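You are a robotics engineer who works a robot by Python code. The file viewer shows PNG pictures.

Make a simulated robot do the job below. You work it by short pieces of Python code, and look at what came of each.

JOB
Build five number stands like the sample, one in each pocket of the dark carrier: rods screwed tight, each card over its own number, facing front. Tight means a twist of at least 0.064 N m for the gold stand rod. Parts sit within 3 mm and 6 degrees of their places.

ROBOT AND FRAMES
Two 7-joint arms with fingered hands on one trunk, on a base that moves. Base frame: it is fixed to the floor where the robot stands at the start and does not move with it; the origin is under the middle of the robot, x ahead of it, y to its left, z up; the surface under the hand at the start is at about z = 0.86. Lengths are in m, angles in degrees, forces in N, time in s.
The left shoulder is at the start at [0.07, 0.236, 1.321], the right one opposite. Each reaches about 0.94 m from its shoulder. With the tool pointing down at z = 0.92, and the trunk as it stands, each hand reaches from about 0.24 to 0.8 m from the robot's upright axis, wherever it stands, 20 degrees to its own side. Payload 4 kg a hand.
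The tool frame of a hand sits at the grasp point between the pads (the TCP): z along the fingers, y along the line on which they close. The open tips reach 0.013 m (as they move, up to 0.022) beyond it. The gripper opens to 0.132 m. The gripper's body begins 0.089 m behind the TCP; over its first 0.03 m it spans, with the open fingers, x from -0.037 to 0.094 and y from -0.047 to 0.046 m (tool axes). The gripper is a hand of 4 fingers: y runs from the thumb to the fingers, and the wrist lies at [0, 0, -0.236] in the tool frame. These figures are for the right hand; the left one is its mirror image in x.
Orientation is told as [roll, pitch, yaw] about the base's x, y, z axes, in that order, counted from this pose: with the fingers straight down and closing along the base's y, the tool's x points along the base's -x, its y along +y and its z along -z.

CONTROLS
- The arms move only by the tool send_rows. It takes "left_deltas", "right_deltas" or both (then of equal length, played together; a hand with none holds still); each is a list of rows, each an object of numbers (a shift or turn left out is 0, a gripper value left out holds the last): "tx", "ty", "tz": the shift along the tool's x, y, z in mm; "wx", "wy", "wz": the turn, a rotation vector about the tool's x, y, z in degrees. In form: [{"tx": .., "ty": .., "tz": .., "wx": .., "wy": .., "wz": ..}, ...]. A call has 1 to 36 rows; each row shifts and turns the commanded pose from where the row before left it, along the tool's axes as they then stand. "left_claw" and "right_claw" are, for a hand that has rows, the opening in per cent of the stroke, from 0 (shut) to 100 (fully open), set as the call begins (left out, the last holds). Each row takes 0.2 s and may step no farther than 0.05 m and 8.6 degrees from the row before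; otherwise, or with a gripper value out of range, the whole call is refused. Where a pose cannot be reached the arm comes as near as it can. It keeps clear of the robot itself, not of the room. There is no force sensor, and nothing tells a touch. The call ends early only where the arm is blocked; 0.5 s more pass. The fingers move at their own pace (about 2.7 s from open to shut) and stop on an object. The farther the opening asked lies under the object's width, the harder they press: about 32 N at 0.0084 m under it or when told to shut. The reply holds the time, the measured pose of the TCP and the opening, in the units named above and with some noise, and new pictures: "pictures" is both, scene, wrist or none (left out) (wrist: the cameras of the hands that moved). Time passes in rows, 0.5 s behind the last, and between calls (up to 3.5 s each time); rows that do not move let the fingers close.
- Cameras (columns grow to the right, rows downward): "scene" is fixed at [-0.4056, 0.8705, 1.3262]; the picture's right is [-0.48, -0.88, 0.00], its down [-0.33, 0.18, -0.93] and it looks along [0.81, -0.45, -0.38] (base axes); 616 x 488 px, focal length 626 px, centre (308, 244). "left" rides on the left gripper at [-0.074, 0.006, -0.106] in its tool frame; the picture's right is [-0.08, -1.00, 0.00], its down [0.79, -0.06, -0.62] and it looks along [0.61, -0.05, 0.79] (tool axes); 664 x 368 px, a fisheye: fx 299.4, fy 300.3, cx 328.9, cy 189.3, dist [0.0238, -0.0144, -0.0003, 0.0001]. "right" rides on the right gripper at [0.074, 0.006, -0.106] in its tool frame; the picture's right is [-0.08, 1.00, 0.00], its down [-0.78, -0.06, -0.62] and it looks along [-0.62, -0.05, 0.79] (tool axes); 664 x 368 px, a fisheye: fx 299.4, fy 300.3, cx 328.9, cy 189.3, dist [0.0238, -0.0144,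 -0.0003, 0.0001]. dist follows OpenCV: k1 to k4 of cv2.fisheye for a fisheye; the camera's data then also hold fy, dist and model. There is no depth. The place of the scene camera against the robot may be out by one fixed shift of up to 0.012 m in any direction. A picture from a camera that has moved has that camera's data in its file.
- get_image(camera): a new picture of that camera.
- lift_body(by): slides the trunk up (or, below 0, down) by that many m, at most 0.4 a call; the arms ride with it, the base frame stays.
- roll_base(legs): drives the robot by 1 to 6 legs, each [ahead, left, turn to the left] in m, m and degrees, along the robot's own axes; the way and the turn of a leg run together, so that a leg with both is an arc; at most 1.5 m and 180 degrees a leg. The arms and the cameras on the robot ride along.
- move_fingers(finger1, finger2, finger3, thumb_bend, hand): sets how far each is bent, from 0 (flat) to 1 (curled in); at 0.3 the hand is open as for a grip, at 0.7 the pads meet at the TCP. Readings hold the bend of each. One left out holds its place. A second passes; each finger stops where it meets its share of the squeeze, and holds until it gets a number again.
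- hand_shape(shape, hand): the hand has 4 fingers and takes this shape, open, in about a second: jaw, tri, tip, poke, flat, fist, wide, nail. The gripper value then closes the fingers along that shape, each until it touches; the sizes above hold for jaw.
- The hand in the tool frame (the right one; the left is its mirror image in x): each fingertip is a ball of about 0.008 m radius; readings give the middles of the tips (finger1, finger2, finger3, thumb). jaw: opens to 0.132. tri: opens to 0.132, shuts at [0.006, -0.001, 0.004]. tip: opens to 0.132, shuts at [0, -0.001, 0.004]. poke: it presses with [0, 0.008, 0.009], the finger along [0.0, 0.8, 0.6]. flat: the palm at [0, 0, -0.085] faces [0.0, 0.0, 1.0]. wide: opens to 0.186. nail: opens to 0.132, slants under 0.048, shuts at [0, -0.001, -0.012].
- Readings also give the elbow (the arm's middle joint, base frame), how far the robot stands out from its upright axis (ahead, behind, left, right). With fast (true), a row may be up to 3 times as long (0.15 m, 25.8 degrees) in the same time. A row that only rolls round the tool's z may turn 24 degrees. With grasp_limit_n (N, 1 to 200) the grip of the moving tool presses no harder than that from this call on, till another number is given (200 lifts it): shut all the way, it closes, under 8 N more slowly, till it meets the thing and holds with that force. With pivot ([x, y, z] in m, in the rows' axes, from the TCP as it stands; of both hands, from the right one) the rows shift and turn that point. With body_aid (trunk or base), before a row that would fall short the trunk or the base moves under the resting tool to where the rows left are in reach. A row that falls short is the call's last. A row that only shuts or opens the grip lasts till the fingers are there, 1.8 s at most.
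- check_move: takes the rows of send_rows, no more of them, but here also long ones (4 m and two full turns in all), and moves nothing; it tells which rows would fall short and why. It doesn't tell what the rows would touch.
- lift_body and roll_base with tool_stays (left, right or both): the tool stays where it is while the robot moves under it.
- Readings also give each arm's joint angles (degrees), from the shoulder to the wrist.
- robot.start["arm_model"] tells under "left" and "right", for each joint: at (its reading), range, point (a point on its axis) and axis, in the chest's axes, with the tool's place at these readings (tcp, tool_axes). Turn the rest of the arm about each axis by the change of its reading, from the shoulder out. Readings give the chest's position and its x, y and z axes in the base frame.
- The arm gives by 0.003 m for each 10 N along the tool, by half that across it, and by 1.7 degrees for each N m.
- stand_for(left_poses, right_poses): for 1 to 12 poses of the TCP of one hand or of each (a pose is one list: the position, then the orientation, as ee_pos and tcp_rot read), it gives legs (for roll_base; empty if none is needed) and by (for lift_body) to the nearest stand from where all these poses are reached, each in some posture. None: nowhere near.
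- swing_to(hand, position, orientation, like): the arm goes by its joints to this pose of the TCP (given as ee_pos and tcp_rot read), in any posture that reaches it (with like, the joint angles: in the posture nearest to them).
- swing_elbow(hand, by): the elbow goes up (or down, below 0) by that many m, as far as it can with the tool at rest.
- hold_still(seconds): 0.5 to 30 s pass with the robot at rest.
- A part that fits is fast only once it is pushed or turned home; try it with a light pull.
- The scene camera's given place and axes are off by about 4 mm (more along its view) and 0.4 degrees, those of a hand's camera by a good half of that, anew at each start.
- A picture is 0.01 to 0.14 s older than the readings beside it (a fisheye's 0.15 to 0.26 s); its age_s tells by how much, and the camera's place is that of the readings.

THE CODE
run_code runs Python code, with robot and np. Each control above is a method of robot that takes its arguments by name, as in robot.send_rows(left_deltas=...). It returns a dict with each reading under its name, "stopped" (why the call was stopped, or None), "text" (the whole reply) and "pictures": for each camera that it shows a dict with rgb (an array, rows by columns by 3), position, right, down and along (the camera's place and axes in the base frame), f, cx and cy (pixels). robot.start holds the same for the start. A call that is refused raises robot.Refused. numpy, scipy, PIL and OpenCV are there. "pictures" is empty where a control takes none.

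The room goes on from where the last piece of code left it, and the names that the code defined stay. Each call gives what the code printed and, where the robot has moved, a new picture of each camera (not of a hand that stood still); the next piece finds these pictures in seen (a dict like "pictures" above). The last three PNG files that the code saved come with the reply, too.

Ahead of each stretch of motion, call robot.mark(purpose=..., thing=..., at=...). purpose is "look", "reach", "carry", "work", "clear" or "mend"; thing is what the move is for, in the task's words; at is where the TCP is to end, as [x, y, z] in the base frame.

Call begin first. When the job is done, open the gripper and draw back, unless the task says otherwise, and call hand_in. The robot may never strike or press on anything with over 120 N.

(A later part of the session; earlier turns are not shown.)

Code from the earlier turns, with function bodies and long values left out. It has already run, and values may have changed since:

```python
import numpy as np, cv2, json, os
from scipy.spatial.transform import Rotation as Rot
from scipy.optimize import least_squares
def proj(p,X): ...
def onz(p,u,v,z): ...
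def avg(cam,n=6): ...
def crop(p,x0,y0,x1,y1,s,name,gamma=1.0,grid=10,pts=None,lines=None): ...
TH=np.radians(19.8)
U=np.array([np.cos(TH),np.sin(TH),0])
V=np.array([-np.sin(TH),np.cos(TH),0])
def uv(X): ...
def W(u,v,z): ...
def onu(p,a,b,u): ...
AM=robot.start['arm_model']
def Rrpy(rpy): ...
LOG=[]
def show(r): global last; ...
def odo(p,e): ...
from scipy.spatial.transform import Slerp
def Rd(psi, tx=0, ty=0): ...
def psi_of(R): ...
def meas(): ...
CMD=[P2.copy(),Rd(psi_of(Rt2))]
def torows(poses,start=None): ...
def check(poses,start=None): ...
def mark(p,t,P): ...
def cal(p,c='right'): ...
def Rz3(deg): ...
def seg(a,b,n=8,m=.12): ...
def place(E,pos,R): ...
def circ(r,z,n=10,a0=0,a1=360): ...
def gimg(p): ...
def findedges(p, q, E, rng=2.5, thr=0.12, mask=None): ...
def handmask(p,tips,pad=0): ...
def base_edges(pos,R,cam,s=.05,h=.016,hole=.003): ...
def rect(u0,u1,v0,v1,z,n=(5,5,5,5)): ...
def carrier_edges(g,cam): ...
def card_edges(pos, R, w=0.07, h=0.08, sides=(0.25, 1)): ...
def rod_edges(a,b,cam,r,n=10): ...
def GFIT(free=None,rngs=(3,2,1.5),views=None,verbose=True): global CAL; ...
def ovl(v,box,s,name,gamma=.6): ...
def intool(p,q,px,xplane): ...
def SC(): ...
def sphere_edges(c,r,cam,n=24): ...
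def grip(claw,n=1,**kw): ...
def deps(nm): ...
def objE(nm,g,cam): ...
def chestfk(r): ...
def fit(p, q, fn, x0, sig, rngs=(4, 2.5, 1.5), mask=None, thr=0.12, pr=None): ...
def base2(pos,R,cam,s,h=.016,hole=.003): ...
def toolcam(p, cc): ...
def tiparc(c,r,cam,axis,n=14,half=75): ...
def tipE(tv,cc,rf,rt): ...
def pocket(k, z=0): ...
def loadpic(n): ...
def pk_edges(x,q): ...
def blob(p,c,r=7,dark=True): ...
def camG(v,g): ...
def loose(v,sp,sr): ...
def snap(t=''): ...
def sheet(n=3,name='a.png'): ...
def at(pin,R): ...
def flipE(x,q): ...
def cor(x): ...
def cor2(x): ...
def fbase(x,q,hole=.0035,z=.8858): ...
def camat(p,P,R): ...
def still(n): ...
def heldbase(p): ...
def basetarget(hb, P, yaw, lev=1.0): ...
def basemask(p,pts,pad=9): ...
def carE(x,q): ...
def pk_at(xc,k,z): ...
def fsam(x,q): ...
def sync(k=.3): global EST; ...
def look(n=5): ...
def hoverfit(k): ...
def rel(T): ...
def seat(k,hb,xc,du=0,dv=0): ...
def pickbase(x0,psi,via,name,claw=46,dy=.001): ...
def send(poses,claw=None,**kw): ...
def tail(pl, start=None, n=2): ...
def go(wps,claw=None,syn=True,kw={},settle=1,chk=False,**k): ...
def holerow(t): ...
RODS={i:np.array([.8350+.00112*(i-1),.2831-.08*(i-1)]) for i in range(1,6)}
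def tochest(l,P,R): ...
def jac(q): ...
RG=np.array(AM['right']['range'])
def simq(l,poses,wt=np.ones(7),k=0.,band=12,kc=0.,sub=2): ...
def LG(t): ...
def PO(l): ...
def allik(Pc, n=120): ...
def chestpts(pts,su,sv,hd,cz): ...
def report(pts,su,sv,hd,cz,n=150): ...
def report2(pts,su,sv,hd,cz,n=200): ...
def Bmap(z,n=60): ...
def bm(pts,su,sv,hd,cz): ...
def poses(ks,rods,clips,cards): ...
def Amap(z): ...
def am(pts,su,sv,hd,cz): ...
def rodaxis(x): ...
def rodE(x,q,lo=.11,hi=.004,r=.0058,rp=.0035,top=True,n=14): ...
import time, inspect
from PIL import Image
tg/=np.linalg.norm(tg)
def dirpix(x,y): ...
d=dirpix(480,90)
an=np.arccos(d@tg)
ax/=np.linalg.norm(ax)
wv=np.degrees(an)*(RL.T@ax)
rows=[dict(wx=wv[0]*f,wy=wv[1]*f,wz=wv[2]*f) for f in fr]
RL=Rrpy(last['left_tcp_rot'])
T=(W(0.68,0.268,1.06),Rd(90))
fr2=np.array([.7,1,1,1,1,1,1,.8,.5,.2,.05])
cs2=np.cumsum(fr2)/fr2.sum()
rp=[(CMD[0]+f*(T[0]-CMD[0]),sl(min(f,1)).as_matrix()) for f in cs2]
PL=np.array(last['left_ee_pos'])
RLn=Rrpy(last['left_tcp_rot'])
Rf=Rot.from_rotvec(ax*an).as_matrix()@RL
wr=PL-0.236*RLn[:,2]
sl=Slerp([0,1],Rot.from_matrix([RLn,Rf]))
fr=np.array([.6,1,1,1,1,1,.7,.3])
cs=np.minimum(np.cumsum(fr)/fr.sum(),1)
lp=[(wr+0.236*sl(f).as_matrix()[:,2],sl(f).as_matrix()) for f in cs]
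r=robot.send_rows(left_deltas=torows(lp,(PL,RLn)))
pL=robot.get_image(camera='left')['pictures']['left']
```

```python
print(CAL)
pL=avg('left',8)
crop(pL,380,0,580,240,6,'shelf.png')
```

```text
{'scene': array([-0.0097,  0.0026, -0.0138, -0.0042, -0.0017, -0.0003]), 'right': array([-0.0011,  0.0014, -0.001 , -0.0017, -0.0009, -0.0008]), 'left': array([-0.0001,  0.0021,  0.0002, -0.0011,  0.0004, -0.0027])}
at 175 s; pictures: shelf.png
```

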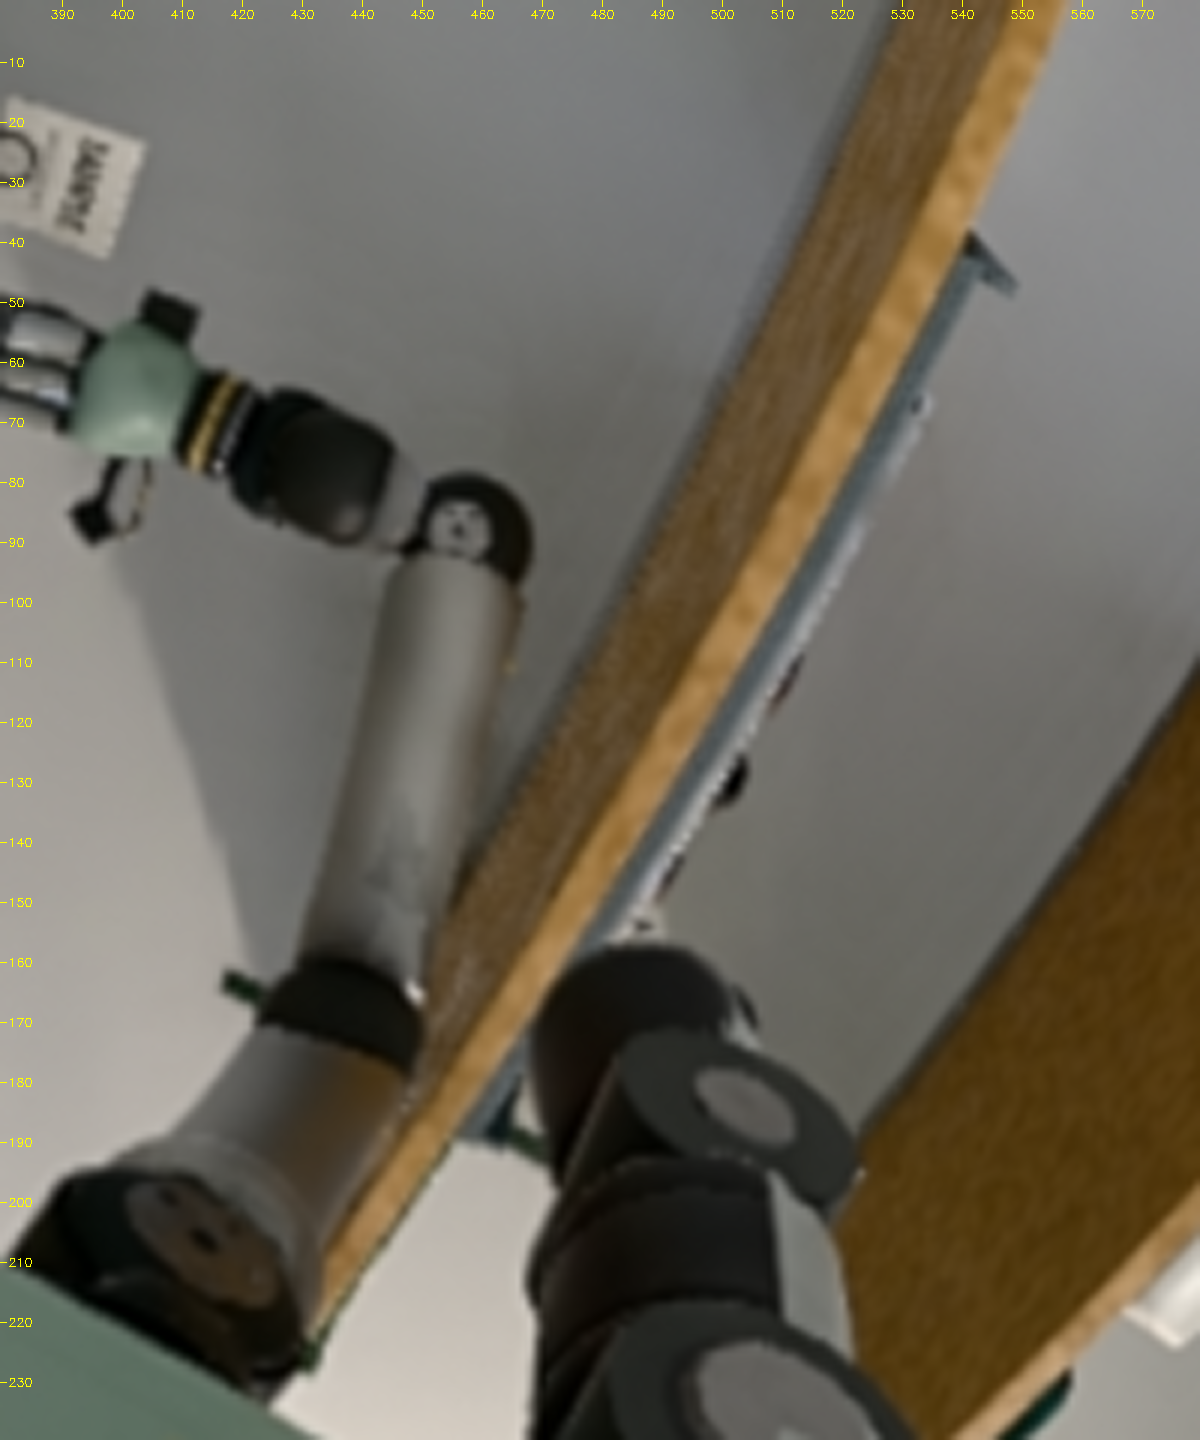

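```python
qL=cal(pL,'left');print('cam',uv(np.array(qL['position'])))
back=[(528.5,0),(512,40),(499.5,65),(481.5,100),(463.5,134)]
fl=[(547,0),(532,40),(521,63),(500,100),(474,145),(448,186),(433,209)]
fu=[(557,0),(541,38),(524,72),(502,111),(478,152),(456,187),(436,216)]
for uw in [1.0,1.04]:
    print('back',uw,[np.round(uv(onu(qL,*p_,uw)),3) for p_ in back])
for uf in [.55,.6,.65]:
    print('front lower',uf,[np.round(uv(onu(qL,*p_,uf))[1:],3) for p_ in fl])
    print('front upper',uf,[np.round(uv(onu(qL,*p_,uf))[1:],3) for p_ in fu])
E=np.array(last['right_elbow']);print('elbow',uv(E),proj(qL,E))
P=np.array(last['right_ee_pos']);print(proj(qL,P),proj(qL,P+[0,0,.236]))
for p_ in [(578,110),(523,187)]: print('upper shelf back',uv(onu(qL,*p_,1.04)))
for p_ in [(580,197),(538,238)]: print('upper shelf front',[np.round(uv(onu(qL,*p_,x)),3) for x in (.55,.6,.65)])
print('end',[np.round(uv(onu(qL,431,227,x)),3) for x in (.55,.6,.65)],np.round(uv(onu(qL,418,163,1.04)),3))
# wall/table junction
for p_ in [(350,25),(335,110)]: print(uv(onz(qL,*p_,.863)))
print(robot.start['arm_model']['right'])
```

```text
cam [-0.2164  0.6013  1.3802]
back 1.0 [array([1.   , 0.649, 1.49 ]), array([1.   , 0.478, 1.492]), array([1.   , 0.366, 1.489]), array([1.   , 0.2  , 1.487]), array([1.   , 0.023, 1.487])]
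back 1.04 [array([1.04 , 0.65 , 1.494]), array([1.04 , 0.474, 1.496]), array([1.04 , 0.358, 1.493]), array([1.04 , 0.186, 1.49 ]), array([1.04 , 0.004, 1.49 ])]
front lower 0.55 [array([0.654, 1.488]), array([0.548, 1.494]), array([0.484, 1.494]), array([0.372, 1.49 ]), array([0.222, 1.488]), array([0.057, 1.485]), array([-0.053,  1.485])]
front upper 0.55 [array([0.666, 1.51 ]), array([0.564, 1.511]), array([0.468, 1.51 ]), array([0.349, 1.508]), array([0.209, 1.508]), array([0.069, 1.508]), array([-0.074,  1.507])]
front lower 0.6 [array([0.657, 1.495]), array([0.544, 1.501]), array([0.476, 1.501]), array([0.358, 1.497]), array([0.198, 1.495]), array([0.022, 1.492]), array([-0.096,  1.492])]
front upper 0.6 [array([0.671, 1.518]), array([0.561, 1.52 ]), array([0.459, 1.519]), array([0.333, 1.516]), array([0.184, 1.516]), array([0.034, 1.516]), array([-0.118,  1.515])]
front lower 0.65 [array([0.66 , 1.503]), array([0.541, 1.509]), array([0.468, 1.509]), array([0.343, 1.504]), array([0.173, 1.502]), array([-0.014,  1.499]), array([-0.139,  1.498])]
front upper 0.65 [array([0.675, 1.526]), array([0.559, 1.528]), array([0.45 , 1.527]), array([0.316, 1.525]), array([0.158, 1.524]), array([-0.001,  1.525]), array([-0.162,  1.523])]
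elbow [0.5956 0.0389 1.4393] [435.8896 175.3568]
[372.0339  51.8105] [435.9678  79.4611]
upper shelf back [1.04   0.3698 1.8712]
upper shelf back [ 1.04   -0.08    1.8679]
upper shelf front [array([0.55 , 0.26 , 1.844]), array([0.6  , 0.237, 1.874]), array([0.65 , 0.215, 1.904])]
upper shelf front [array([0.55 , 0.059, 1.835]), array([0.6  , 0.024, 1.865]), array([ 0.65 , -0.012,  1.895])]
end [array([ 0.55 , -0.13 ,  1.514]), array([ 0.6  , -0.177,  1.523]), array([ 0.65 , -0.225,  1.532])] [ 1.04  -0.254  1.363]
[0.9836 0.2764 0.863 ]
[ 1.0427 -0.1923  0.863 ]
{'at': [121.39, -9.31, -119.27, 71.73, -66.49, 39.84, 81.33], 'range': [[-66.0, 170.0], [-23.0, 147.0], [-147.0, 147.0], [2.0, 144.0], [-84.0, 84.0], [-115.0, 115.0], [-172.0, 172.0]], 'point': [[0.0663, -0.1651, 0.0001], [0.0663, -0.2383, 0.0], [0.1539, -0.2216, 0.0538], [0.3627, -0.1555, 0.1641], [0.4963, 0.0843, 0.0997], [0.5463, 0.0769, 0.0396], [0.5465, 0.077, -0.0154]], 'axis': [[0.0, -1.0, -0.0021], [0.5232, 0.0018, -0.8522], [0.841, 0.1607, 0.5167], [-0.5238, 0.481, 0.703], [0.7561, -0.1176, 0.6438], [0.1508, 0.9886, 0.0034], [0.0046, 0.0028, -1.0]], 'slides': [False, False, False, False, False, False, False], 'tcp': [0.5474, 0.0775, -0.1967], 'tool_axes': [[-1.0, 0.0, -0.0046], [0.0, 1.0, 0.0028], [0.0046, 0.0028, -1.0]]}
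at 175 s; pictures: none, as the robot has not moved
```

```python
for i,l in enumerate(LOG):
    P=np.array(l['right_ee_pos']);R=Rrpy(l['right_tcp_rot']);E=np.array(l['right_elbow']);wr=P-0.236*R[:,2]
    q=np.array(l['right_joint angles'])
    print(i,l['clock'],np.round(uv(P),3),'lean',round(float(np.degrees(np.arccos(-R[2,2])))),'q',np.round(q).astype(int),'E',np.round(uv(E),2),'dz',round(E[2]-wr[2],3),'cz',l['chest position'][2],l['robot x, y, heading'][2])
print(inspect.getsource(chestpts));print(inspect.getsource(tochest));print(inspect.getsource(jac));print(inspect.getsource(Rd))
```

```text
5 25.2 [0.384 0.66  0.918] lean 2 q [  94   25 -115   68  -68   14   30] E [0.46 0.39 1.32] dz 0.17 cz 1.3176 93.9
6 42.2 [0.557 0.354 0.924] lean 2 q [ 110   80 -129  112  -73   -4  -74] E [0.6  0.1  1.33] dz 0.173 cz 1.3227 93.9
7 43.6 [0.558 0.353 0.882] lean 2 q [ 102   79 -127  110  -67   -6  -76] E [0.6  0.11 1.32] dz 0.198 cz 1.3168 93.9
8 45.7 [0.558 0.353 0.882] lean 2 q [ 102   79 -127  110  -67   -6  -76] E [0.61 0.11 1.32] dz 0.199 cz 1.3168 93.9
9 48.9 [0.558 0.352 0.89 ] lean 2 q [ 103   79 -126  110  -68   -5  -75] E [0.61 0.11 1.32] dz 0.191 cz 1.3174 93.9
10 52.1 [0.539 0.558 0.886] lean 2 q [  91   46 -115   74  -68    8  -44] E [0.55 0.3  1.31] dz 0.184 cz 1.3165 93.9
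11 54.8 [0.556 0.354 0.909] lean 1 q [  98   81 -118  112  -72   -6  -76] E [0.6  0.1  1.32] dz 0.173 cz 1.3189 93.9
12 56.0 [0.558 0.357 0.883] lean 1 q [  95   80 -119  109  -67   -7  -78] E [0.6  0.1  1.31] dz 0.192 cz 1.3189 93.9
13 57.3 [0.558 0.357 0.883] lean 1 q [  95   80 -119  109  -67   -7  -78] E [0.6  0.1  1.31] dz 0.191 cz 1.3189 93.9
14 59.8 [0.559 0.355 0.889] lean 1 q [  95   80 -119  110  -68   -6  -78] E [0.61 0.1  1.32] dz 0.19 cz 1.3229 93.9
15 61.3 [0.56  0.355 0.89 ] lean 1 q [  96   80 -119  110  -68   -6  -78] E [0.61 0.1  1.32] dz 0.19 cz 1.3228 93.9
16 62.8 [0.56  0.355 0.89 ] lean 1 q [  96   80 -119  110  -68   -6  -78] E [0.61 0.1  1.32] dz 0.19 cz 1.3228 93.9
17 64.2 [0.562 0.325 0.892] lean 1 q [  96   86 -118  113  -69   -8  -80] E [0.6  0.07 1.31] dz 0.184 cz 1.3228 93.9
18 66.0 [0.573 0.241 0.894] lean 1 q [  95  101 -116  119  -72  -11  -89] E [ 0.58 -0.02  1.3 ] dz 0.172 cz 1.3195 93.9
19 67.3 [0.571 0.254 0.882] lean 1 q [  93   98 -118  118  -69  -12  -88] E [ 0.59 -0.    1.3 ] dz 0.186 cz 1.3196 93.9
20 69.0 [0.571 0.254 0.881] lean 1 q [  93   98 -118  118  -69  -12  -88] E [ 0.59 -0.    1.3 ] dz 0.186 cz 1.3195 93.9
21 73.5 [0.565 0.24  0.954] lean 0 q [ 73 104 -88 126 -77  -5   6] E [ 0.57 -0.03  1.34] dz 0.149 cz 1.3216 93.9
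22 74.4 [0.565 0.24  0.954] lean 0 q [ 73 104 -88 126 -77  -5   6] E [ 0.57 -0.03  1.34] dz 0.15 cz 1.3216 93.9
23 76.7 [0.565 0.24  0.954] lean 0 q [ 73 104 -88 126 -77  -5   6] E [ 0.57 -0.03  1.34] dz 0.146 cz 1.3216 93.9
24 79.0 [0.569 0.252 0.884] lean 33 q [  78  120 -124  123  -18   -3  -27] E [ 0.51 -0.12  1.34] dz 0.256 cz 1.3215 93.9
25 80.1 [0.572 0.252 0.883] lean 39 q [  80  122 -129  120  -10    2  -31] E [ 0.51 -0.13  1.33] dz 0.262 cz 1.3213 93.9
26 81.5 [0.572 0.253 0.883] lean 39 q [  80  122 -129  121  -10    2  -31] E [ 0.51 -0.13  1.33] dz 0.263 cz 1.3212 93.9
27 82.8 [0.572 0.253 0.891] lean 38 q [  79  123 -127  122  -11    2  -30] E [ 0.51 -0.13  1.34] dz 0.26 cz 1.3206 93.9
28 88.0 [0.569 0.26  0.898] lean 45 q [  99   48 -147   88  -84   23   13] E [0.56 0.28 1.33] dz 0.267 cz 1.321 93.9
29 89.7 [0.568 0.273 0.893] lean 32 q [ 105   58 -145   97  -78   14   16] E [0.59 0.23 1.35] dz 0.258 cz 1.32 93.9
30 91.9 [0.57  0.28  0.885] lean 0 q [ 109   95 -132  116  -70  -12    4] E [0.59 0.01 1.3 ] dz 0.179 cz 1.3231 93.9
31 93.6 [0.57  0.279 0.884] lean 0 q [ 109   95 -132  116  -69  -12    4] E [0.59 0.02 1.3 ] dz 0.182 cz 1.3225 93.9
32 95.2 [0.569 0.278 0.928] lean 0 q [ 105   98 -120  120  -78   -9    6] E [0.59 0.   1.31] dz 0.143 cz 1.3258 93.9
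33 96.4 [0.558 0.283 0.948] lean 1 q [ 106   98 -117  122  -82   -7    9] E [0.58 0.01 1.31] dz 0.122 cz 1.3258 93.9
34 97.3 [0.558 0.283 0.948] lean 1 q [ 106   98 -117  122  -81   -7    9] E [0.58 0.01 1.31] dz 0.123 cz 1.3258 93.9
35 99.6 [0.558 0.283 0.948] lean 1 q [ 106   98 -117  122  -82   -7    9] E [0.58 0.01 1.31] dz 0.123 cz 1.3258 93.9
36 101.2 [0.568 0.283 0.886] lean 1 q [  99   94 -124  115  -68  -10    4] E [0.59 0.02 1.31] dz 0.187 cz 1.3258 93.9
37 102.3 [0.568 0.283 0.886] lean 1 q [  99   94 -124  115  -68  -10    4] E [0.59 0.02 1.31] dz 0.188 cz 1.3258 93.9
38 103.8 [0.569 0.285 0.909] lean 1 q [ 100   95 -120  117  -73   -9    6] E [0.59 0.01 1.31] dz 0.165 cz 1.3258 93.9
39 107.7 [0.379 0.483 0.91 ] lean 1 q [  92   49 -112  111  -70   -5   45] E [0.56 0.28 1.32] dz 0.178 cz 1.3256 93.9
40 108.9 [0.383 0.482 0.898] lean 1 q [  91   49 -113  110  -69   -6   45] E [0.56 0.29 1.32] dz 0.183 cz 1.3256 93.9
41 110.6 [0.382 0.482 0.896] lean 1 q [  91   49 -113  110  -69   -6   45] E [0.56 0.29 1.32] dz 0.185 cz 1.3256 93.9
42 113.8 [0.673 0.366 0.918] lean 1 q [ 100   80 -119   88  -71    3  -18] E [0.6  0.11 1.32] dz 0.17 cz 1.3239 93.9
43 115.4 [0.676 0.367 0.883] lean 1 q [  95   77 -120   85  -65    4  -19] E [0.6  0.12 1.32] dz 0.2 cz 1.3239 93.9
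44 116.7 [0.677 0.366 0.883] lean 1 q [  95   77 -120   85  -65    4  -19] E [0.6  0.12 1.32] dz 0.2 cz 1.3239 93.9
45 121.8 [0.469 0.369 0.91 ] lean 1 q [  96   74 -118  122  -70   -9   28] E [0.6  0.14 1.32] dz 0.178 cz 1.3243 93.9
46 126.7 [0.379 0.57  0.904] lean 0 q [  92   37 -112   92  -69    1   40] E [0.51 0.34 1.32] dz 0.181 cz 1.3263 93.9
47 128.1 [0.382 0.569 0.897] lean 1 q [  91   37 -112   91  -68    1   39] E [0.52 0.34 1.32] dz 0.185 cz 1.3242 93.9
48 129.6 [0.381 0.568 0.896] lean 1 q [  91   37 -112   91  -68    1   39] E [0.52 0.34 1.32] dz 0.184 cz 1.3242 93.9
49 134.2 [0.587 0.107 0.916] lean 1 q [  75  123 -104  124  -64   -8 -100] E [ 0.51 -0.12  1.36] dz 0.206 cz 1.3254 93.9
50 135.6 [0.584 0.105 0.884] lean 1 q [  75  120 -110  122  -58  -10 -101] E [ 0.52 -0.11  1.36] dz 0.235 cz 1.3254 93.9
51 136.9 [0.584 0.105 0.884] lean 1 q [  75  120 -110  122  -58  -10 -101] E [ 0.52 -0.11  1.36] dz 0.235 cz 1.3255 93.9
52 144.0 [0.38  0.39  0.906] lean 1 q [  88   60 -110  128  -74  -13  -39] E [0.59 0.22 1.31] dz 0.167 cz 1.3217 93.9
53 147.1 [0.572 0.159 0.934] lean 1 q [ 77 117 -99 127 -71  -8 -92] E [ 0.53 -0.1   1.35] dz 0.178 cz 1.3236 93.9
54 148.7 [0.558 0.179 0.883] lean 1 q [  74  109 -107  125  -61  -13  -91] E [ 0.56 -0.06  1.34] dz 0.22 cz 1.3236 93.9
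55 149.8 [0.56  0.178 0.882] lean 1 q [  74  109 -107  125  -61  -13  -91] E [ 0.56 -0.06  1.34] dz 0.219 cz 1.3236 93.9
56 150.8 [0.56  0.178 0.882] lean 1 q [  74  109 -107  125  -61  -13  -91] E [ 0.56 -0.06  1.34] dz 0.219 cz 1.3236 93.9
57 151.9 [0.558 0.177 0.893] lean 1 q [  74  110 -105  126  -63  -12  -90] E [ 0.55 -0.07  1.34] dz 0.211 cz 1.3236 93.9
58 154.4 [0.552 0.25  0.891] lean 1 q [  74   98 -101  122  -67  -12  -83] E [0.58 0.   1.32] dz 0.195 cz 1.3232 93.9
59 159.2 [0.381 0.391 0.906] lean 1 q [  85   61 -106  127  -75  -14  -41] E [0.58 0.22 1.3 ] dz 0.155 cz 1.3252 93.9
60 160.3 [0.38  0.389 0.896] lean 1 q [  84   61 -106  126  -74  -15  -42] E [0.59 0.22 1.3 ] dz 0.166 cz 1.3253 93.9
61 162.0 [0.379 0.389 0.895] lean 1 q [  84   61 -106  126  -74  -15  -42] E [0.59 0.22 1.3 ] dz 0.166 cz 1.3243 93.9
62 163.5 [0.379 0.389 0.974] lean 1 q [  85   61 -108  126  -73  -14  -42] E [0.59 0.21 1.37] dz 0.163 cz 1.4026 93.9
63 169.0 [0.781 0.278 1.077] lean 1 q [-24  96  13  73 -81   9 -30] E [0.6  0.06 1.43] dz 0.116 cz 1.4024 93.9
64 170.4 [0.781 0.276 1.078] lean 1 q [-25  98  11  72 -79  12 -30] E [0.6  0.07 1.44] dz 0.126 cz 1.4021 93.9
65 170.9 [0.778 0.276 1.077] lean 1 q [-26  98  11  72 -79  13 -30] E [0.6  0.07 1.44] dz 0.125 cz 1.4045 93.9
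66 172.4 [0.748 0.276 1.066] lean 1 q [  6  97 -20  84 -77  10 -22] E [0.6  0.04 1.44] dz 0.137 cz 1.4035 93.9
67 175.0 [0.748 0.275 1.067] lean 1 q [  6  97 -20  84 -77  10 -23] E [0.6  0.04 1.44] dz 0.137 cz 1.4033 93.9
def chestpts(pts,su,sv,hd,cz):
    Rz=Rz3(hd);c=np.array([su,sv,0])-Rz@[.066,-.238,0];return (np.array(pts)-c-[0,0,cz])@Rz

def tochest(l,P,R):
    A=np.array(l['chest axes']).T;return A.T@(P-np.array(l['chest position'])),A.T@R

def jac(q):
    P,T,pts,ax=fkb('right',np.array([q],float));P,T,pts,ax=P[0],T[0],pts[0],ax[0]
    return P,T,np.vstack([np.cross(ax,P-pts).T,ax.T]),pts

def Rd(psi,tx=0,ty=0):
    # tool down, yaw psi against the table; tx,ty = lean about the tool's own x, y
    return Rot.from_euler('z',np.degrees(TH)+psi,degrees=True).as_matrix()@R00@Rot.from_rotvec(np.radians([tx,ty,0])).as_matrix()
at 175 s; pictures: none, as the robot has not moved
```

```python
import numpy as np
_m=AM['right'];_A=np.array(_m['axis']);_A=_A/np.linalg.norm(_A,axis=1)[:,None];_Pp=np.array(_m['point']);_at=np.array(_m['at']);_tcp=np.array(_m['tcp']);_T=np.array(_m['tool_axes']).T
_K=[np.array([[0,-a[2],a[1]],[a[2],0,-a[0]],[-a[1],a[0],0]]) for a in _A];_K2=[k@k for k in _K];I3=np.eye(3)
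def fk1(q):
    R=I3;t=np.zeros(3);pts=np.empty((7,3));ax=np.empty((7,3));th=np.radians(q-_at);s=np.sin(th);c=np.cos(th)
    for i in range(7):
        pts[i]=R@_Pp[i]+t;ax[i]=R@_A[i];Ri=I3+s[i]*_K[i]+(1-c[i])*_K2[i];t=t+R@(_Pp[i]-Ri@_Pp[i]);R=R@Ri
    return R@_tcp+t,R@_T,pts,ax
def rv(R):
    v=np.array([R[2,1]-R[1,2],R[0,2]-R[2,0],R[1,0]-R[0,1]])/2;s=np.linalg.norm(v);return v*(np.arctan2(s,(np.trace(R)-1)/2)/s if s>1e-9 else 1)
def step(q,Pt,Rt,par,its=3):
    wt,k,band,kc=par
    for it in range(its):
        p,t,pts,ax=fk1(q);d=p-pts
        J=np.vstack([(ax[:,[1,2,0]]*d[:,[2,0,1]]-ax[:,[2,0,1]]*d[:,[1,2,0]]).T,.3*ax.T]);e=np.r_[Pt-p,.3*rv(Rt@t.T)]
        lo=np.clip(RG[:,0]+band-q,0,None);hi=np.clip(q-RG[:,1]+band,0,None)
        w=1/wt/(1+1e3*((q<=RG[:,0]+.3)|(q>=RG[:,1]-.3))*(it>0));JW=J*w
        Ji=JW.T@np.linalg.inv(JW@J.T+2e-5*np.eye(6));g=(k*(lo-hi)+kc*(RG.mean(1)-q)*[1,1,1,1,1,1,0])*(it==0)
        dq=np.degrees(Ji@e)+g-Ji@(J@g);dq*=min(1,25/max(np.abs(dq).max(),1e-9));q=np.clip(q+dq,RG[:,0],RG[:,1])
    return q
def simc(q,cposes,par,sub=2):
    # poses in the chest frame
    out=[];P0,R0,_,_=fk1(q)
    for P,R in cposes:
        w=rv(R@R0.T)
        for s in range(1,sub+1): q=step(q,P0+(P-P0)*s/sub,Rot.from_rotvec(w*s/sub).as_matrix()@R0,par)
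        out.append(q);P0,R0=P,R
    return np.array(out)
pairs=[]
for i in range(5,len(LOG)-1):
    a,b=LOG[i],LOG[i+1];qa=np.array(a['right_joint angles']);qb=np.array(b['right_joint angles'])
    if np.abs(qa-qb)[:6].max()<5 or i in(27,62,63,64): continue
    Pa,Ra,_,_=fk1(qa);Pb,Rb,ptsb,_=fk1(qb);w=rv(Rb@Ra.T)
    if abs(qa[6]-qb[6])>150: continue
    n=int(max(4,np.linalg.norm(Pb-Pa)/.025,np.degrees(np.linalg.norm(w))/7))
    pairs.append((i,qa,qb,[(Pa+(Pb-Pa)*f,Rot.from_rotvec(w*f).as_matrix()@Ra) for f in np.arange(1,n+1)/n],ptsb[3]))
def res(par):
    return np.array([1000*(fk1(simc(qa,ps_,par,1)[-1])[2][3]-E)[2] for i,qa,qb,ps_,E in pairs])
t0=time.time()
print([p[0] for p in pairs])
for par in [(np.ones(7),0,12,0),(np.ones(7),.3,12,0),(np.ones(7),.3,8,0),(np.ones(7),.1,20,0),(np.array([2,2,1.5,1.5,1,1,1]),.3,10,0),(np.array([1,1,1,1,.3,.3,.3]),.3,10,0)]:
    r_=res(par);print(par[0],par[1:],round(np.sqrt((r_**2).mean()),1),np.round(r_).astype(int))
print(time.time()-t0)
```

```text
[5, 6, 9, 10, 16, 17, 20, 23, 24, 28, 29, 31, 35, 37, 38, 41, 42, 44, 45, 48, 49, 51, 52, 53, 57, 58, 65]
[1. 1. 1. 1. 1. 1. 1.] (0, 12, 0) 18.0 [ 10   4   9   2   0  -2 -34   5  -1   1 -11  -6  -1   0  10   0   1  -1   0 -70  -2 -18 -37  -3  -1 -18  14]
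[1. 1. 1. 1. 1. 1. 1.] (0.3, 12, 0) 16.3 [  9   4   9   2   0  -2 -34   5  -1  -3  -6  -6  -1   0  10   0   1  -1   0 -60  -2 -17 -34  -3  -1 -17  17]
[1. 1. 1. 1. 1. 1. 1.] (0.3, 8, 0) 17.4 [ 10   4   9   2   0  -2 -34   5  -1  -2  -8  -6  -1   0  10   0   1  -1   0 -66  -2 -18 -36  -3  -1 -18  16]
[1. 1. 1. 1. 1. 1. 1.] (0.1, 20, 0) 17.2 [  8   4  10   3   0  -1 -34   5  -1  -1  -8  -5  -1   0  11   1   1   0   2 -65  -2 -17 -36  -2  -1 -17  16]
[2.  2.  1.5 1.5 1.  1.  1. ] (0.3, 10, 0) 17.1 [  2   5  12   0   0  -1 -34  16   2  -4  -6  -6  -1   0  11  -1   2  -1   0 -62  -1 -18 -35  -2  -1 -19 -20]
[1.  1.  1.  1.  0.3 0.3 0.3] (0.3, 10, 0) 17.1 [ -6   5  18  -2   0  -2 -34  29   5  -7  -6  -7   0   0  14  -3   1   0   4 -56   2 -16 -36   0  -1 -18  -5]
1.515819787979126
at 175 s; pictures: none, as the robot has not moved
```

```python
PAR=(np.ones(7),.3,12,0.002)
SH=(0.555,1.488)
RT=Rot.from_euler('z',-TH).as_matrix()   # base frame -> table frame
def Rt_(psi,tx=0,ty=0): return RT@Rd(psi,tx,ty)
def path(wps,st=.03,sw=9):
    out=[];a=wps[0]
    for b in wps[1:]:
        a=np.r_[a,0,0][:6];b=np.r_[b,0,0][:6];n=int(max(1,np.ceil(np.linalg.norm(b[:3]-a[:3])/st),np.ceil(np.abs(b[4:]-a[4:]).max()/sw),np.ceil(abs(b[3]-a[3])/24)))
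        for f in np.arange(1,n+1)/n:
            x=a+f*(b-a);out.append((x[:3],Rt_(*x[3:])))
        a=b
    return out
def frame(su,sv,hd,cz):
    Rz=Rz3(hd);return np.array([su,sv,cz])-Rz@[.066,-.238,0],Rz
def shelfgap(Q,c,Rz):
    g=[]
    for q in Q:
        pts=fk1(q)[2]@Rz.T+c;S,E,Wr=pts[1],pts[3],pts[4];t=np.linspace(0,1,9)[:,None]
        X=np.vstack([S+t*(E-S),E+t*(Wr-E),pts[5:6]]);rad=np.r_[np.full(9,.053),np.linspace(.053,.042,9),.042]
        du=np.maximum(SH[0]-X[:,0],0);dz=np.maximum(SH[1]-X[:,2],0);g.append((np.hypot(du,dz)-rad).min())
    return np.array(g)
def simt(q,wps,st,par=None,sub=1):
    c,Rz=frame(*st);pl=path(wps);cp=[(Rz.T@(P-c),Rz.T@R) for P,R in pl];Q=simc(np.array(q,float),cp,par or PAR,sub)
    err=np.array([np.linalg.norm(fk1(q)[0]-P)+.2*np.linalg.norm(rv(R@fk1(q)[1].T)) for q,(P,R) in zip(Q,cp)])
    mg=np.minimum(Q-RG[:,0],RG[:,1]-Q)[:,:6];return Q,err,mg,shelfgap(Q,c,Rz)
def startq(x,st,br='B'):
    c,Rz=frame(*st);q=np.array([10,115,-30,85,-70,10,-20.]) if br=='B' else np.array([110,60,-125,100,-70,0,0.])
    P=Rz.T@(np.array(x[:3])-c);R=Rz.T@Rt_(*x[3:]);P0,R0,_,_=fk1(q);w=rv(R@R0.T)
    return simc(q,[(P0+(P-P0)*f,Rot.from_rotvec(w*f).as_matrix()@R0) for f in np.r_[np.linspace(.1,1,10),1,1]],PAR,1)[-1]
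PK={61:(0.385,0.660),62:(0.3848,0.5681),63:(0.3829,0.4797),64:(0.3794,0.3899),65:(0.379,0.300)}
def rodseq(i,k,zg=.985):
    u,v=RODS[i][:2];pu,pv=PK[k]
    return [(0.70,v,1.065,90),(0.80,v,1.065,90),(u,v,1.05,90),(u,v,zg,90),(u,v,zg+.045,90),(0.765,v,zg+.092,90),(0.72,v,zg+.092,90),(0.55,(v+pv)/2,zg+.06,130),(pu,pv,zg+.045,170),(pu,pv,zg+.015,170),(pu,pv,1.08,170)]
def rep(seq,st,br='B',q=None,par=None):
    q=startq(seq[0],st,br) if q is None else q
    Q,err,mg,g=simt(q,seq,st,par);j=np.unravel_index(mg.argmin(),mg.shape)
    return f'err{1000*err.max():4.0f} mg{mg.min():3.0f}(j{j[1]+1}) shelf{1000*g.min():4.0f} q2[{Q[:,1].min():3.0f},{Q[:,1].max():3.0f}] q1[{Q[:,0].min():3.0f},{Q[:,0].max():3.0f}] q4min{Q[:,3].min():3.0f}'
print(RODS)
t0=time.time()
for su,sv in [(.26,.11),(.29,.2)]:
  for hd in [74,90,105]:
    for cz in [1.2,1.25,1.3]:
        st=(su,sv,hd,cz);print(st,'|',rep(rodseq(1,63),st),'|',rep(rodseq(2,61),st))
print(time.time()-t0)
```

```text
{1: array([0.835 , 0.2831]), 2: array([0.8361, 0.2031]), 3: array([0.8372, 0.1231]), 4: array([0.8384, 0.0431]), 5: array([ 0.8395, -0.0369])}
(0.26, 0.11, 74, 1.2) | err   0 mg  0(j2) shelf  12 q2[122,147] q1[-32,  3] q4min 60 | err  95 mg  0(j2) shelf  13 q2[119,147] q1[-66, 18] q4min 65
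(0.26, 0.11, 74, 1.25) | err   0 mg  1(j2) shelf -19 q2[118,146] q1[-39,  4] q4min 62 | err  83 mg  0(j2) shelf -14 q2[113,147] q1[-66, 23] q4min 67
(0.26, 0.11, 74, 1.3) | err   0 mg  3(j2) shelf -45 q2[113,144] q1[-47,  6] q4min 63 | err  99 mg  0(j2) shelf -35 q2[105,147] q1[-66, 27] q4min 67
(0.26, 0.11, 90, 1.2) | err   0 mg  7(j2) shelf  17 q2[117,140] q1[-21, 22] q4min 58 | err  18 mg  0(j2) shelf  23 q2[121,147] q1[-57, 34] q4min 65
(0.26, 0.11, 90, 1.25) | err   0 mg  8(j5) shelf  -4 q2[111,134] q1[-30, 27] q4min 60 | err   0 mg  0(j2) shelf   4 q2[116,147] q1[-59, 39] q4min 67
(0.26, 0.11, 90, 1.3) | err   0 mg  2(j5) shelf -23 q2[104,128] q1[-40, 32] q4min 61 | err   0 mg  0(j2) shelf -29 q2[106,147] q1[-63, 40] q4min 70
(0.26, 0.11, 105, 1.2) | err   0 mg  8(j5) shelf  24 q2[121,139] q1[ -6, 35] q4min 58 | err   0 mg  0(j2) shelf  31 q2[127,147] q1[-42, 46] q4min 64
(0.26, 0.11, 105, 1.25) | err   0 mg  8(j5) shelf   5 q2[115,135] q1[-13, 41] q4min 61 | err   0 mg  3(j2) shelf   7 q2[116,144] q1[-48, 48] q4min 68
(0.26, 0.11, 105, 1.3) | err   0 mg  0(j5) shelf -29 q2[102,133] q1[-24, 43] q4min 64 | err   0 mg  0(j5) shelf -33 q2[103,142] q1[-55, 48] q4min 71
(0.29, 0.2, 74, 1.2) | err   0 mg  4(j4) shelf -10 q2[120,142] q1[-20, 25] q4min 76 | err  11 mg  0(j2) shelf  -7 q2[122,147] q1[-58, 35] q4min 78
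(0.29, 0.2, 74, 1.25) | err   0 mg  3(j4) shelf -40 q2[113,139] q1[-31, 29] q4min 78 | err   0 mg  0(j2) shelf -31 q2[117,147] q1[-61, 39] q4min 80
(0.29, 0.2, 74, 1.3) | err   0 mg  2(j5) shelf -53 q2[104,137] q1[-43, 32] q4min 78 | err   3 mg  0(j2) shelf -48 q2[106,147] q1[-66, 39] q4min 81
(0.29, 0.2, 90, 1.2) | err   0 mg  4(j4) shelf  -9 q2[125,141] q1[ -9, 39] q4min 76 | err   0 mg  0(j2) shelf   9 q2[126,147] q1[-37, 50] q4min 77
(0.29, 0.2, 90, 1.25) | err   0 mg  3(j4) shelf -23 q2[115,137] q1[-20, 43] q4min 78 | err   0 mg  2(j2) shelf  -9 q2[114,145] q1[-44, 50] q4min 80
(0.29, 0.2, 90, 1.3) | err   0 mg  0(j5) shelf -39 q2[102,135] q1[-34, 43] q4min 80 | err   0 mg  0(j5) shelf -35 q2[103,144] q1[-52, 48] q4min 82
(0.29, 0.2, 105, 1.2) | err  15 mg  0(j2) shelf  18 q2[121,147] q1[ 10, 53] q4min 75 | err 113 mg  0(j2) shelf  29 q2[124,147] q1[-27, 57] q4min 75
(0.29, 0.2, 105, 1.25) | err   0 mg  0(j2) shelf  12 q2[109,147] q1[  6, 57] q4min 77 | err  93 mg  0(j2) shelf  14 q2[110,147] q1[-35, 64] q4min 77
(0.29, 0.2, 105, 1.3) | err   6 mg  0(j5) shelf -38 q2[101,146] q1[ -2, 52] q4min 80 | err  67 mg  0(j2) shelf  -7 q2[102,147] q1[-43, 70] q4min 78
3.9605844020843506
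at 175 s; pictures: none, as the robot has not moved
```

```python
def Rl(psi,lu=0,lv=0):
    # tool down with yaw psi, then the fingers leaned by lu, lv degrees toward +u, +v (base frame result)
    return Rot.from_rotvec(np.radians(-lu*V+lv*U)).as_matrix()@Rd(psi)
print(np.round(RT@Rl(90,10,0)[:,2],3),np.round(RT@Rl(90,0,10)[:,2],3))
def Rt_(psi,lu=0,lv=0): return RT@Rl(psi,lu,lv)
def rodseq(i,k,zg=.985,L=(12,12),ps=170):
    u,v=RODS[i][:2];pu,pv=PK[k];a,b=L
    return [(0.60,v,1.0,90,0,0),(0.74,v,1.05,90,a,b),(0.80,v,1.06,90,a,b),(u,v,1.05,90,a,b),(u,v,zg+.01,90,0,0),(u,v,zg,90,0,0),(u,v,zg+.045,90,0,0),(0.79,v-.02,zg+.088,90,a,b),(0.70,v-.02,zg+.088,90,a,b),(0.55,(v+pv)/2,zg+.05,130,0,b/2),(pu,pv,zg+.04,ps,0,0),(pu,pv,zg+.015,ps,0,0)]
def rep(seq,st,br='A',q=None,par=None):
    q=startq(seq[0],st,br) if q is None else q
    Q,err,mg,g=simt(q,seq,st,par);j=np.unravel_index(mg.argmin(),mg.shape)
    return f'err{1000*err.max():4.0f} mg{mg.min():3.0f}(j{j[1]+1}) shelf{1000*g.min():4.0f} q2[{Q[:,1].min():3.0f},{Q[:,1].max():3.0f}] q1[{Q[:,0].min():3.0f},{Q[:,0].max():3.0f}] q4[{Q[:,3].min():3.0f},{Q[:,3].max():3.0f}] dq{np.abs(np.diff(Q[:,:6],axis=0)).max():3.0f}'
for su,sv in [(.26,.11),(.29,.17)]:
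  for hd in [74,60,45]:
    for cz in [1.34,1.38,1.42]:
        st=(su,sv,hd,cz);print(st,'|',rep(rodseq(1,63),st),'|',rep(rodseq(2,61),st))
```

```text
[ 0.174  0.    -0.985] [-0.     0.174 -0.985]
(0.26, 0.11, 74, 1.34) | err  28 mg  0(j5) shelf  47 q2[ 50,110] q1[ 63,143] q4[ 49,122] dq 46 | err  21 mg  0(j5) shelf -31 q2[ 24,131] q1[ 18,103] q4[ 57,124] dq 41
(0.26, 0.11, 74, 1.38) | err   0 mg  0(j5) shelf  26 q2[ 49,112] q1[ 97,121] q4[ 52,120] dq 16 | err   0 mg  1(j5) shelf  52 q2[ 24,124] q1[ 88, 99] q4[ 57,120] dq 15
(0.26, 0.11, 74, 1.42) | err   0 mg  4(j5) shelf -24 q2[ 46,114] q1[ 95,122] q4[ 51,118] dq 15 | err   0 mg  4(j5) shelf  -6 q2[ 22,126] q1[ 92,115] q4[ 57,118] dq 14
(0.26, 0.11, 60, 1.34) | err   4 mg  0(j5) shelf  36 q2[ 36, 96] q1[ 96,129] q4[ 55,122] dq 16 | err   5 mg  0(j5) shelf  41 q2[ 10,109] q1[ 75,126] q4[ 58,121] dq 38
(0.26, 0.11, 60, 1.38) | err   0 mg  5(j5) shelf  -8 q2[ 33, 98] q1[ 98,121] q4[ 54,121] dq 16 | err   0 mg  0(j5) shelf  14 q2[  9,111] q1[ 96,121] q4[ 60,120] dq 14
(0.26, 0.11, 60, 1.42) | err   0 mg 13(j5) shelf -24 q2[ 32, 97] q1[ 92,115] q4[ 51,118] dq 16 | err   0 mg  6(j5) shelf -27 q2[  6,112] q1[ 95,120] q4[ 58,118] dq 13
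(0.26, 0.11, 45, 1.34) | err   0 mg  8(j5) shelf   2 q2[ 19, 80] q1[101,121] q4[ 56,123] dq 16 | err   0 mg  0(j5) shelf   5 q2[ -6, 95] q1[103,128] q4[ 63,122] dq 13
(0.26, 0.11, 45, 1.38) | err   0 mg 13(j5) shelf  -4 q2[ 19, 81] q1[ 96,114] q4[ 54,121] dq 16 | err   0 mg  7(j5) shelf  -7 q2[ -7, 95] q1[ 98,120] q4[ 61,121] dq 14
(0.26, 0.11, 45, 1.42) | err   0 mg 17(j5) shelf -19 q2[ 18, 80] q1[ 92,109] q4[ 51,118] dq 17 | err   0 mg 15(j2) shelf -23 q2[ -8, 95] q1[ 94,114] q4[ 59,119] dq 14
(0.29, 0.17, 74, 1.34) | err   2 mg  0(j5) shelf -53 q2[ 92,141] q1[-52, 80] q4[ 69,137] dq 32 | err  11 mg  0(j5) shelf  40 q2[ 32,137] q1[ 45,103] q4[ 74,132] dq 48
(0.29, 0.17, 74, 1.38) | err   0 mg  0(j5) shelf  58 q2[ 54,122] q1[ 87,101] q4[ 68,133] dq 13 | err   0 mg  0(j5) shelf  50 q2[ 32,135] q1[ 83, 93] q4[ 72,130] dq 12
(0.29, 0.17, 74, 1.42) | err   0 mg  5(j5) shelf   3 q2[ 51,124] q1[ 93,112] q4[ 67,130] dq 12 | err   0 mg  5(j5) shelf  10 q2[ 30,136] q1[ 90,103] q4[ 69,128] dq 12
(0.29, 0.17, 60, 1.34) | err  13 mg  0(j5) shelf  31 q2[ 39,108] q1[ 66,136] q4[ 69,136] dq 49 | err  64 mg  0(j5) shelf  34 q2[ 17,121] q1[ 66,144] q4[ 71,132] dq 46
(0.29, 0.17, 60, 1.38) | err   0 mg  0(j5) shelf  14 q2[ 38,110] q1[ 97,121] q4[ 70,134] dq 12 | err   0 mg  1(j5) shelf  39 q2[ 18,122] q1[ 91,102] q4[ 71,130] dq 12
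(0.29, 0.17, 60, 1.42) | err   0 mg  7(j5) shelf -20 q2[ 35,111] q1[ 96,118] q4[ 68,131] dq 12 | err   0 mg  5(j5) shelf  -9 q2[ 15,123] q1[ 93,115] q4[ 70,128] dq 11
(0.29, 0.17, 45, 1.34) | err   0 mg  0(j5) shelf  -9 q2[ 22, 93] q1[107,128] q4[ 73,136] dq 12 | err   2 mg  0(j5) shelf  37 q2[  3,106] q1[ 67,119] q4[ 72,132] dq 29
(0.29, 0.17, 45, 1.38) | err   0 mg  7(j5) shelf  -7 q2[ 22, 94] q1[100,119] q4[ 71,134] dq 12 | err   0 mg  1(j5) shelf  -2 q2[  1,108] q1[ 98,122] q4[ 73,131] dq 11
(0.29, 0.17, 45, 1.42) | err   0 mg 13(j4) shelf -19 q2[ 21, 93] q1[ 94,113] q4[ 68,131] dq 12 | err   0 mg  9(j5) shelf -27 q2[ -1,108] q1[ 95,118] q4[ 71,128] dq 11
at 175 s; pictures: none, as the robot has not moved
```

```python
def step2(q,Pt,Rt,par,its=2):
    wt,al_,kc,lam,k,band=par;lo_,hi_=RG[:,0],RG[:,1]
    for it in range(its):
        p,t,pts,ax=fk1(q);d=p-pts
        J=np.vstack([(ax[:,[1,2,0]]*d[:,[2,0,1]]-ax[:,[2,0,1]]*d[:,[1,2,0]]).T,.3*ax.T]);e=np.r_[Pt-p,.3*rv(Rt@t.T)]
        qq=np.clip(q,lo_+.5,hi_-.5);gH=(hi_-lo_)**2*(2*qq-hi_-lo_)/(4*(hi_-qq)**2*(qq-lo_)**2)*57.3
        w=wt.copy()
        for j in range(2):
            JW=J/w;Ji=JW.T@np.linalg.inv(JW@J.T+lam*np.eye(6));dq=np.degrees(Ji@e)
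            if j==0: w=wt*(1+al_*np.abs(gH)*(dq*gH>0))
        mv=np.linalg.norm(e)/.025
        g=(kc*(RG.mean(1)-q)*[1,1,1,1,1,1,0]+k*(np.clip(lo_+band-q,0,None)-np.clip(q-hi_+band,0,None)))*min(mv,1)
        dq=dq+g-Ji@(J@g);dq*=min(1,25/max(np.abs(dq).max(),1e-9));q=np.clip(q+dq,lo_,hi_)
    return q
def simc2(q,cposes,par,sub=1):
    out=[];P0,R0,_,_=fk1(q)
    for P,R in cposes:
        w=rv(R@R0.T)
        for s in range(1,sub+1): q=step2(q,P0+(P-P0)*s/sub,Rot.from_rotvec(w*s/sub).as_matrix()@R0,par)
        out.append(q);P0,R0=P,R
    return np.array(out)
def res2(par):
    o=[];o1=[]
    for i,qa,qb,ps_,E in pairs:
        q=simc2(qa,ps_,par)[-1];o.append(1000*(fk1(q)[2][3]-E)[2]);o1.append(q[0]-qb[0])
    return np.array(o),np.array(o1)
o7=np.ones(7)
for par in [(o7,0,0,2e-5,0,10),(o7,.1,0,2e-5,0,10),(o7,1,0,2e-5,0,10),(o7,0,.01,2e-5,0,10),(o7,0,.03,2e-5,0,10),(o7,0,.1,2e-5,0,10),(o7,0,0,2e-5,.1,30),(o7,0,0,2e-5,.1,40),(o7,0,0,1e-3,.3,10)]:
    a,b=res2(par);print(par[1:],round(np.sqrt((a**2).mean()),1),np.round(a).astype(int));print('      q1',round(np.sqrt((b**2).mean()),1),np.round(b).astype(int))
```

```text
(0, 0, 2e-05, 0, 10) 22.2 [ 10   4   9   2   0  -2 -38   5  -1   1 -11  -6  -1   0  10   0   1  -1   0 -70  -2 -18 -37  -3  -1 -18 -68]
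      q1 9.3 [  8   3   2   2   1   1  27  -2   0   0  14   7   2   1   3   0   1  -1   0  22   1  -7  15   2   2  -7 -22]
(0.1, 0, 2e-05, 0, 10) 14.2 [  2   3   9   2   0  -1 -23  11   2   0 -10  -4   0   0   9  -1   0   0   0 -55  -1 -16 -33  -2  -1 -13   0]
      q1 6.3 [ 2  2  2  2  1  1 17 -5 -1  0 13  5  0  0  2 -1  0  0  0 18  0 -6 13  1  1 -5  0]
(1, 0, 2e-05, 0, 10) 11.3 [ -5   2   9   1   0   0  -5  38  13  -2  -7   3   1   1   7  -3  -1   4  -1 -25   5 -13 -26   5   1  -2   3]
      q1 5.5 [ -5   2   2   1   1   0   3 -20  -6   0   9  -4  -4  -2   2  -3  -1   2   0   9  -2  -5  11  -3  -2  -1  -1]
(0, 0.01, 2e-05, 0, 10) 17.7 [ -3   3  -1  -3   0   2 -23  13   1  -2  -7  -5   0   0  -8  -7   0  -9 -12 -20   0 -35 -13   0   0 -28 -69]
      q1 7.1 [ -3   2   0  -3   0  -2  17  -6   0  -1   9   5   0   0  -2  -7   0  -6  -3   7   0 -13   5   0   0 -11 -21]
(0, 0.03, 2e-05, 0, 10) 26.7 [-18   0 -21 -10  -1   8   1  27   4  -9   0  -2   2   1 -40 -18  -2 -22 -34  45   4 -63  25   6   3 -45 -71]
      q1 11.3 [-20   0  -6 -12  -2  -8  -1 -13  -2  -3   0   2  -5  -2 -11 -20  -2 -15  -8 -18  -2 -24 -11  -4  -5 -17 -19]
(0, 0.1, 2e-05, 0, 10) 56.7 [ -49   -8  -74  -31   -4   27   55   57   15  -43   14    7    6    4 -100  -44  -10  -57  -88  117   19  -94   99   23   13  -80  -75]
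      q1 30.1 [-59  -7 -21 -39  -9 -28 -37 -34  -6 -15 -33 -10 -20  -8 -29 -48  -8 -41 -21 -56  -8 -36 -46 -15 -19 -31 -18]
(0, 0, 2e-05, 0.1, 30) 20.1 [  7   3   8   4   0  -1 -32   7   0  -1  -6  -5   0   0  12   3   1   0   7 -57  -1 -17 -36  -1  -1 -16 -66]
      q1 8.4 [  6   3   2   4   1   1  23  -3   0   0   9   6   1   0   3   2   1   0   2  18   1  -6  14   1   1  -6 -23]
(0, 0, 2e-05, 0.1, 40) 17.2 [  4   3   5   2   0   1 -27   9   1  -2  -5  -4   0   0   4   0   0  -4   4 -37   0 -20 -28   0   0 -15 -66]
      q1 7.2 [  3   2   1   2   0  -1  20  -4   0  -1   7   5   0   0   1   0   0  -2   1  12   0  -7  11   0   1  -6 -23]
(0, 0, 0.001, 0.3, 10) 19.2 [ 10   4   9   2   0  -1 -35   5  -1  -2  -6  -6  -1   0  10   0   1  -1   0 -62  -2 -17 -34  -3  -1 -17 -52]
      q1 8.5 [  7   3   2   2   1   1  25  -2   0   0   9   7   2   1   3   0   1  -1   0  20   1  -6  14   2   2  -7 -21]
at 175 s; pictures: none, as the robot has not moved
```

```python
def mk(x): return (np.exp(np.r_[x[0],x[1],x[2],x[3],x[4],0,x[5]]),np.exp(x[6]),x[7]*.01,2e-5,x[8]*.1,35)
def rr(x):
    a,b=res2(mk(x));return np.r_[a/8,b/5,x[:6]*.7,x[7]*.5,x[8]*.5]
t0=time.time()
sols=[]
for x0 in [np.r_[np.zeros(6),-1,0.3,0.2]]:
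    s=least_squares(rr,x0,loss='soft_l1',diff_step=None,x_scale=1,max_nfev=14,bounds=([-3]*6+[-6,0,0],[3]*6+[3,5,5]))
    a,b=res2(mk(s.x));print(np.round(s.x,2),round(np.sqrt((a**2).mean()),1),np.round(a).astype(int),np.round(b).astype(int));sols.append(s.x)
print(time.time()-t0)
```

```text
[-0.59  0.54 -0.24  0.5   0.22 -0.02 -2.26  0.86  0.68] 3.2 [  0   0   2   3   0   4   6   2   2   0   0   0   1   1   0   1  -2  -2   3  -2   0 -11  -7   1   2  -2   0] [ 0  0  0  3  0 -3 -5 -1 -1  0  1 -1 -4 -1  0  1 -1 -2  1  1  0 -4  3 -1 -3 -1  0]
27.843977212905884
at 175 s; pictures: none, as the robot has not moved
```

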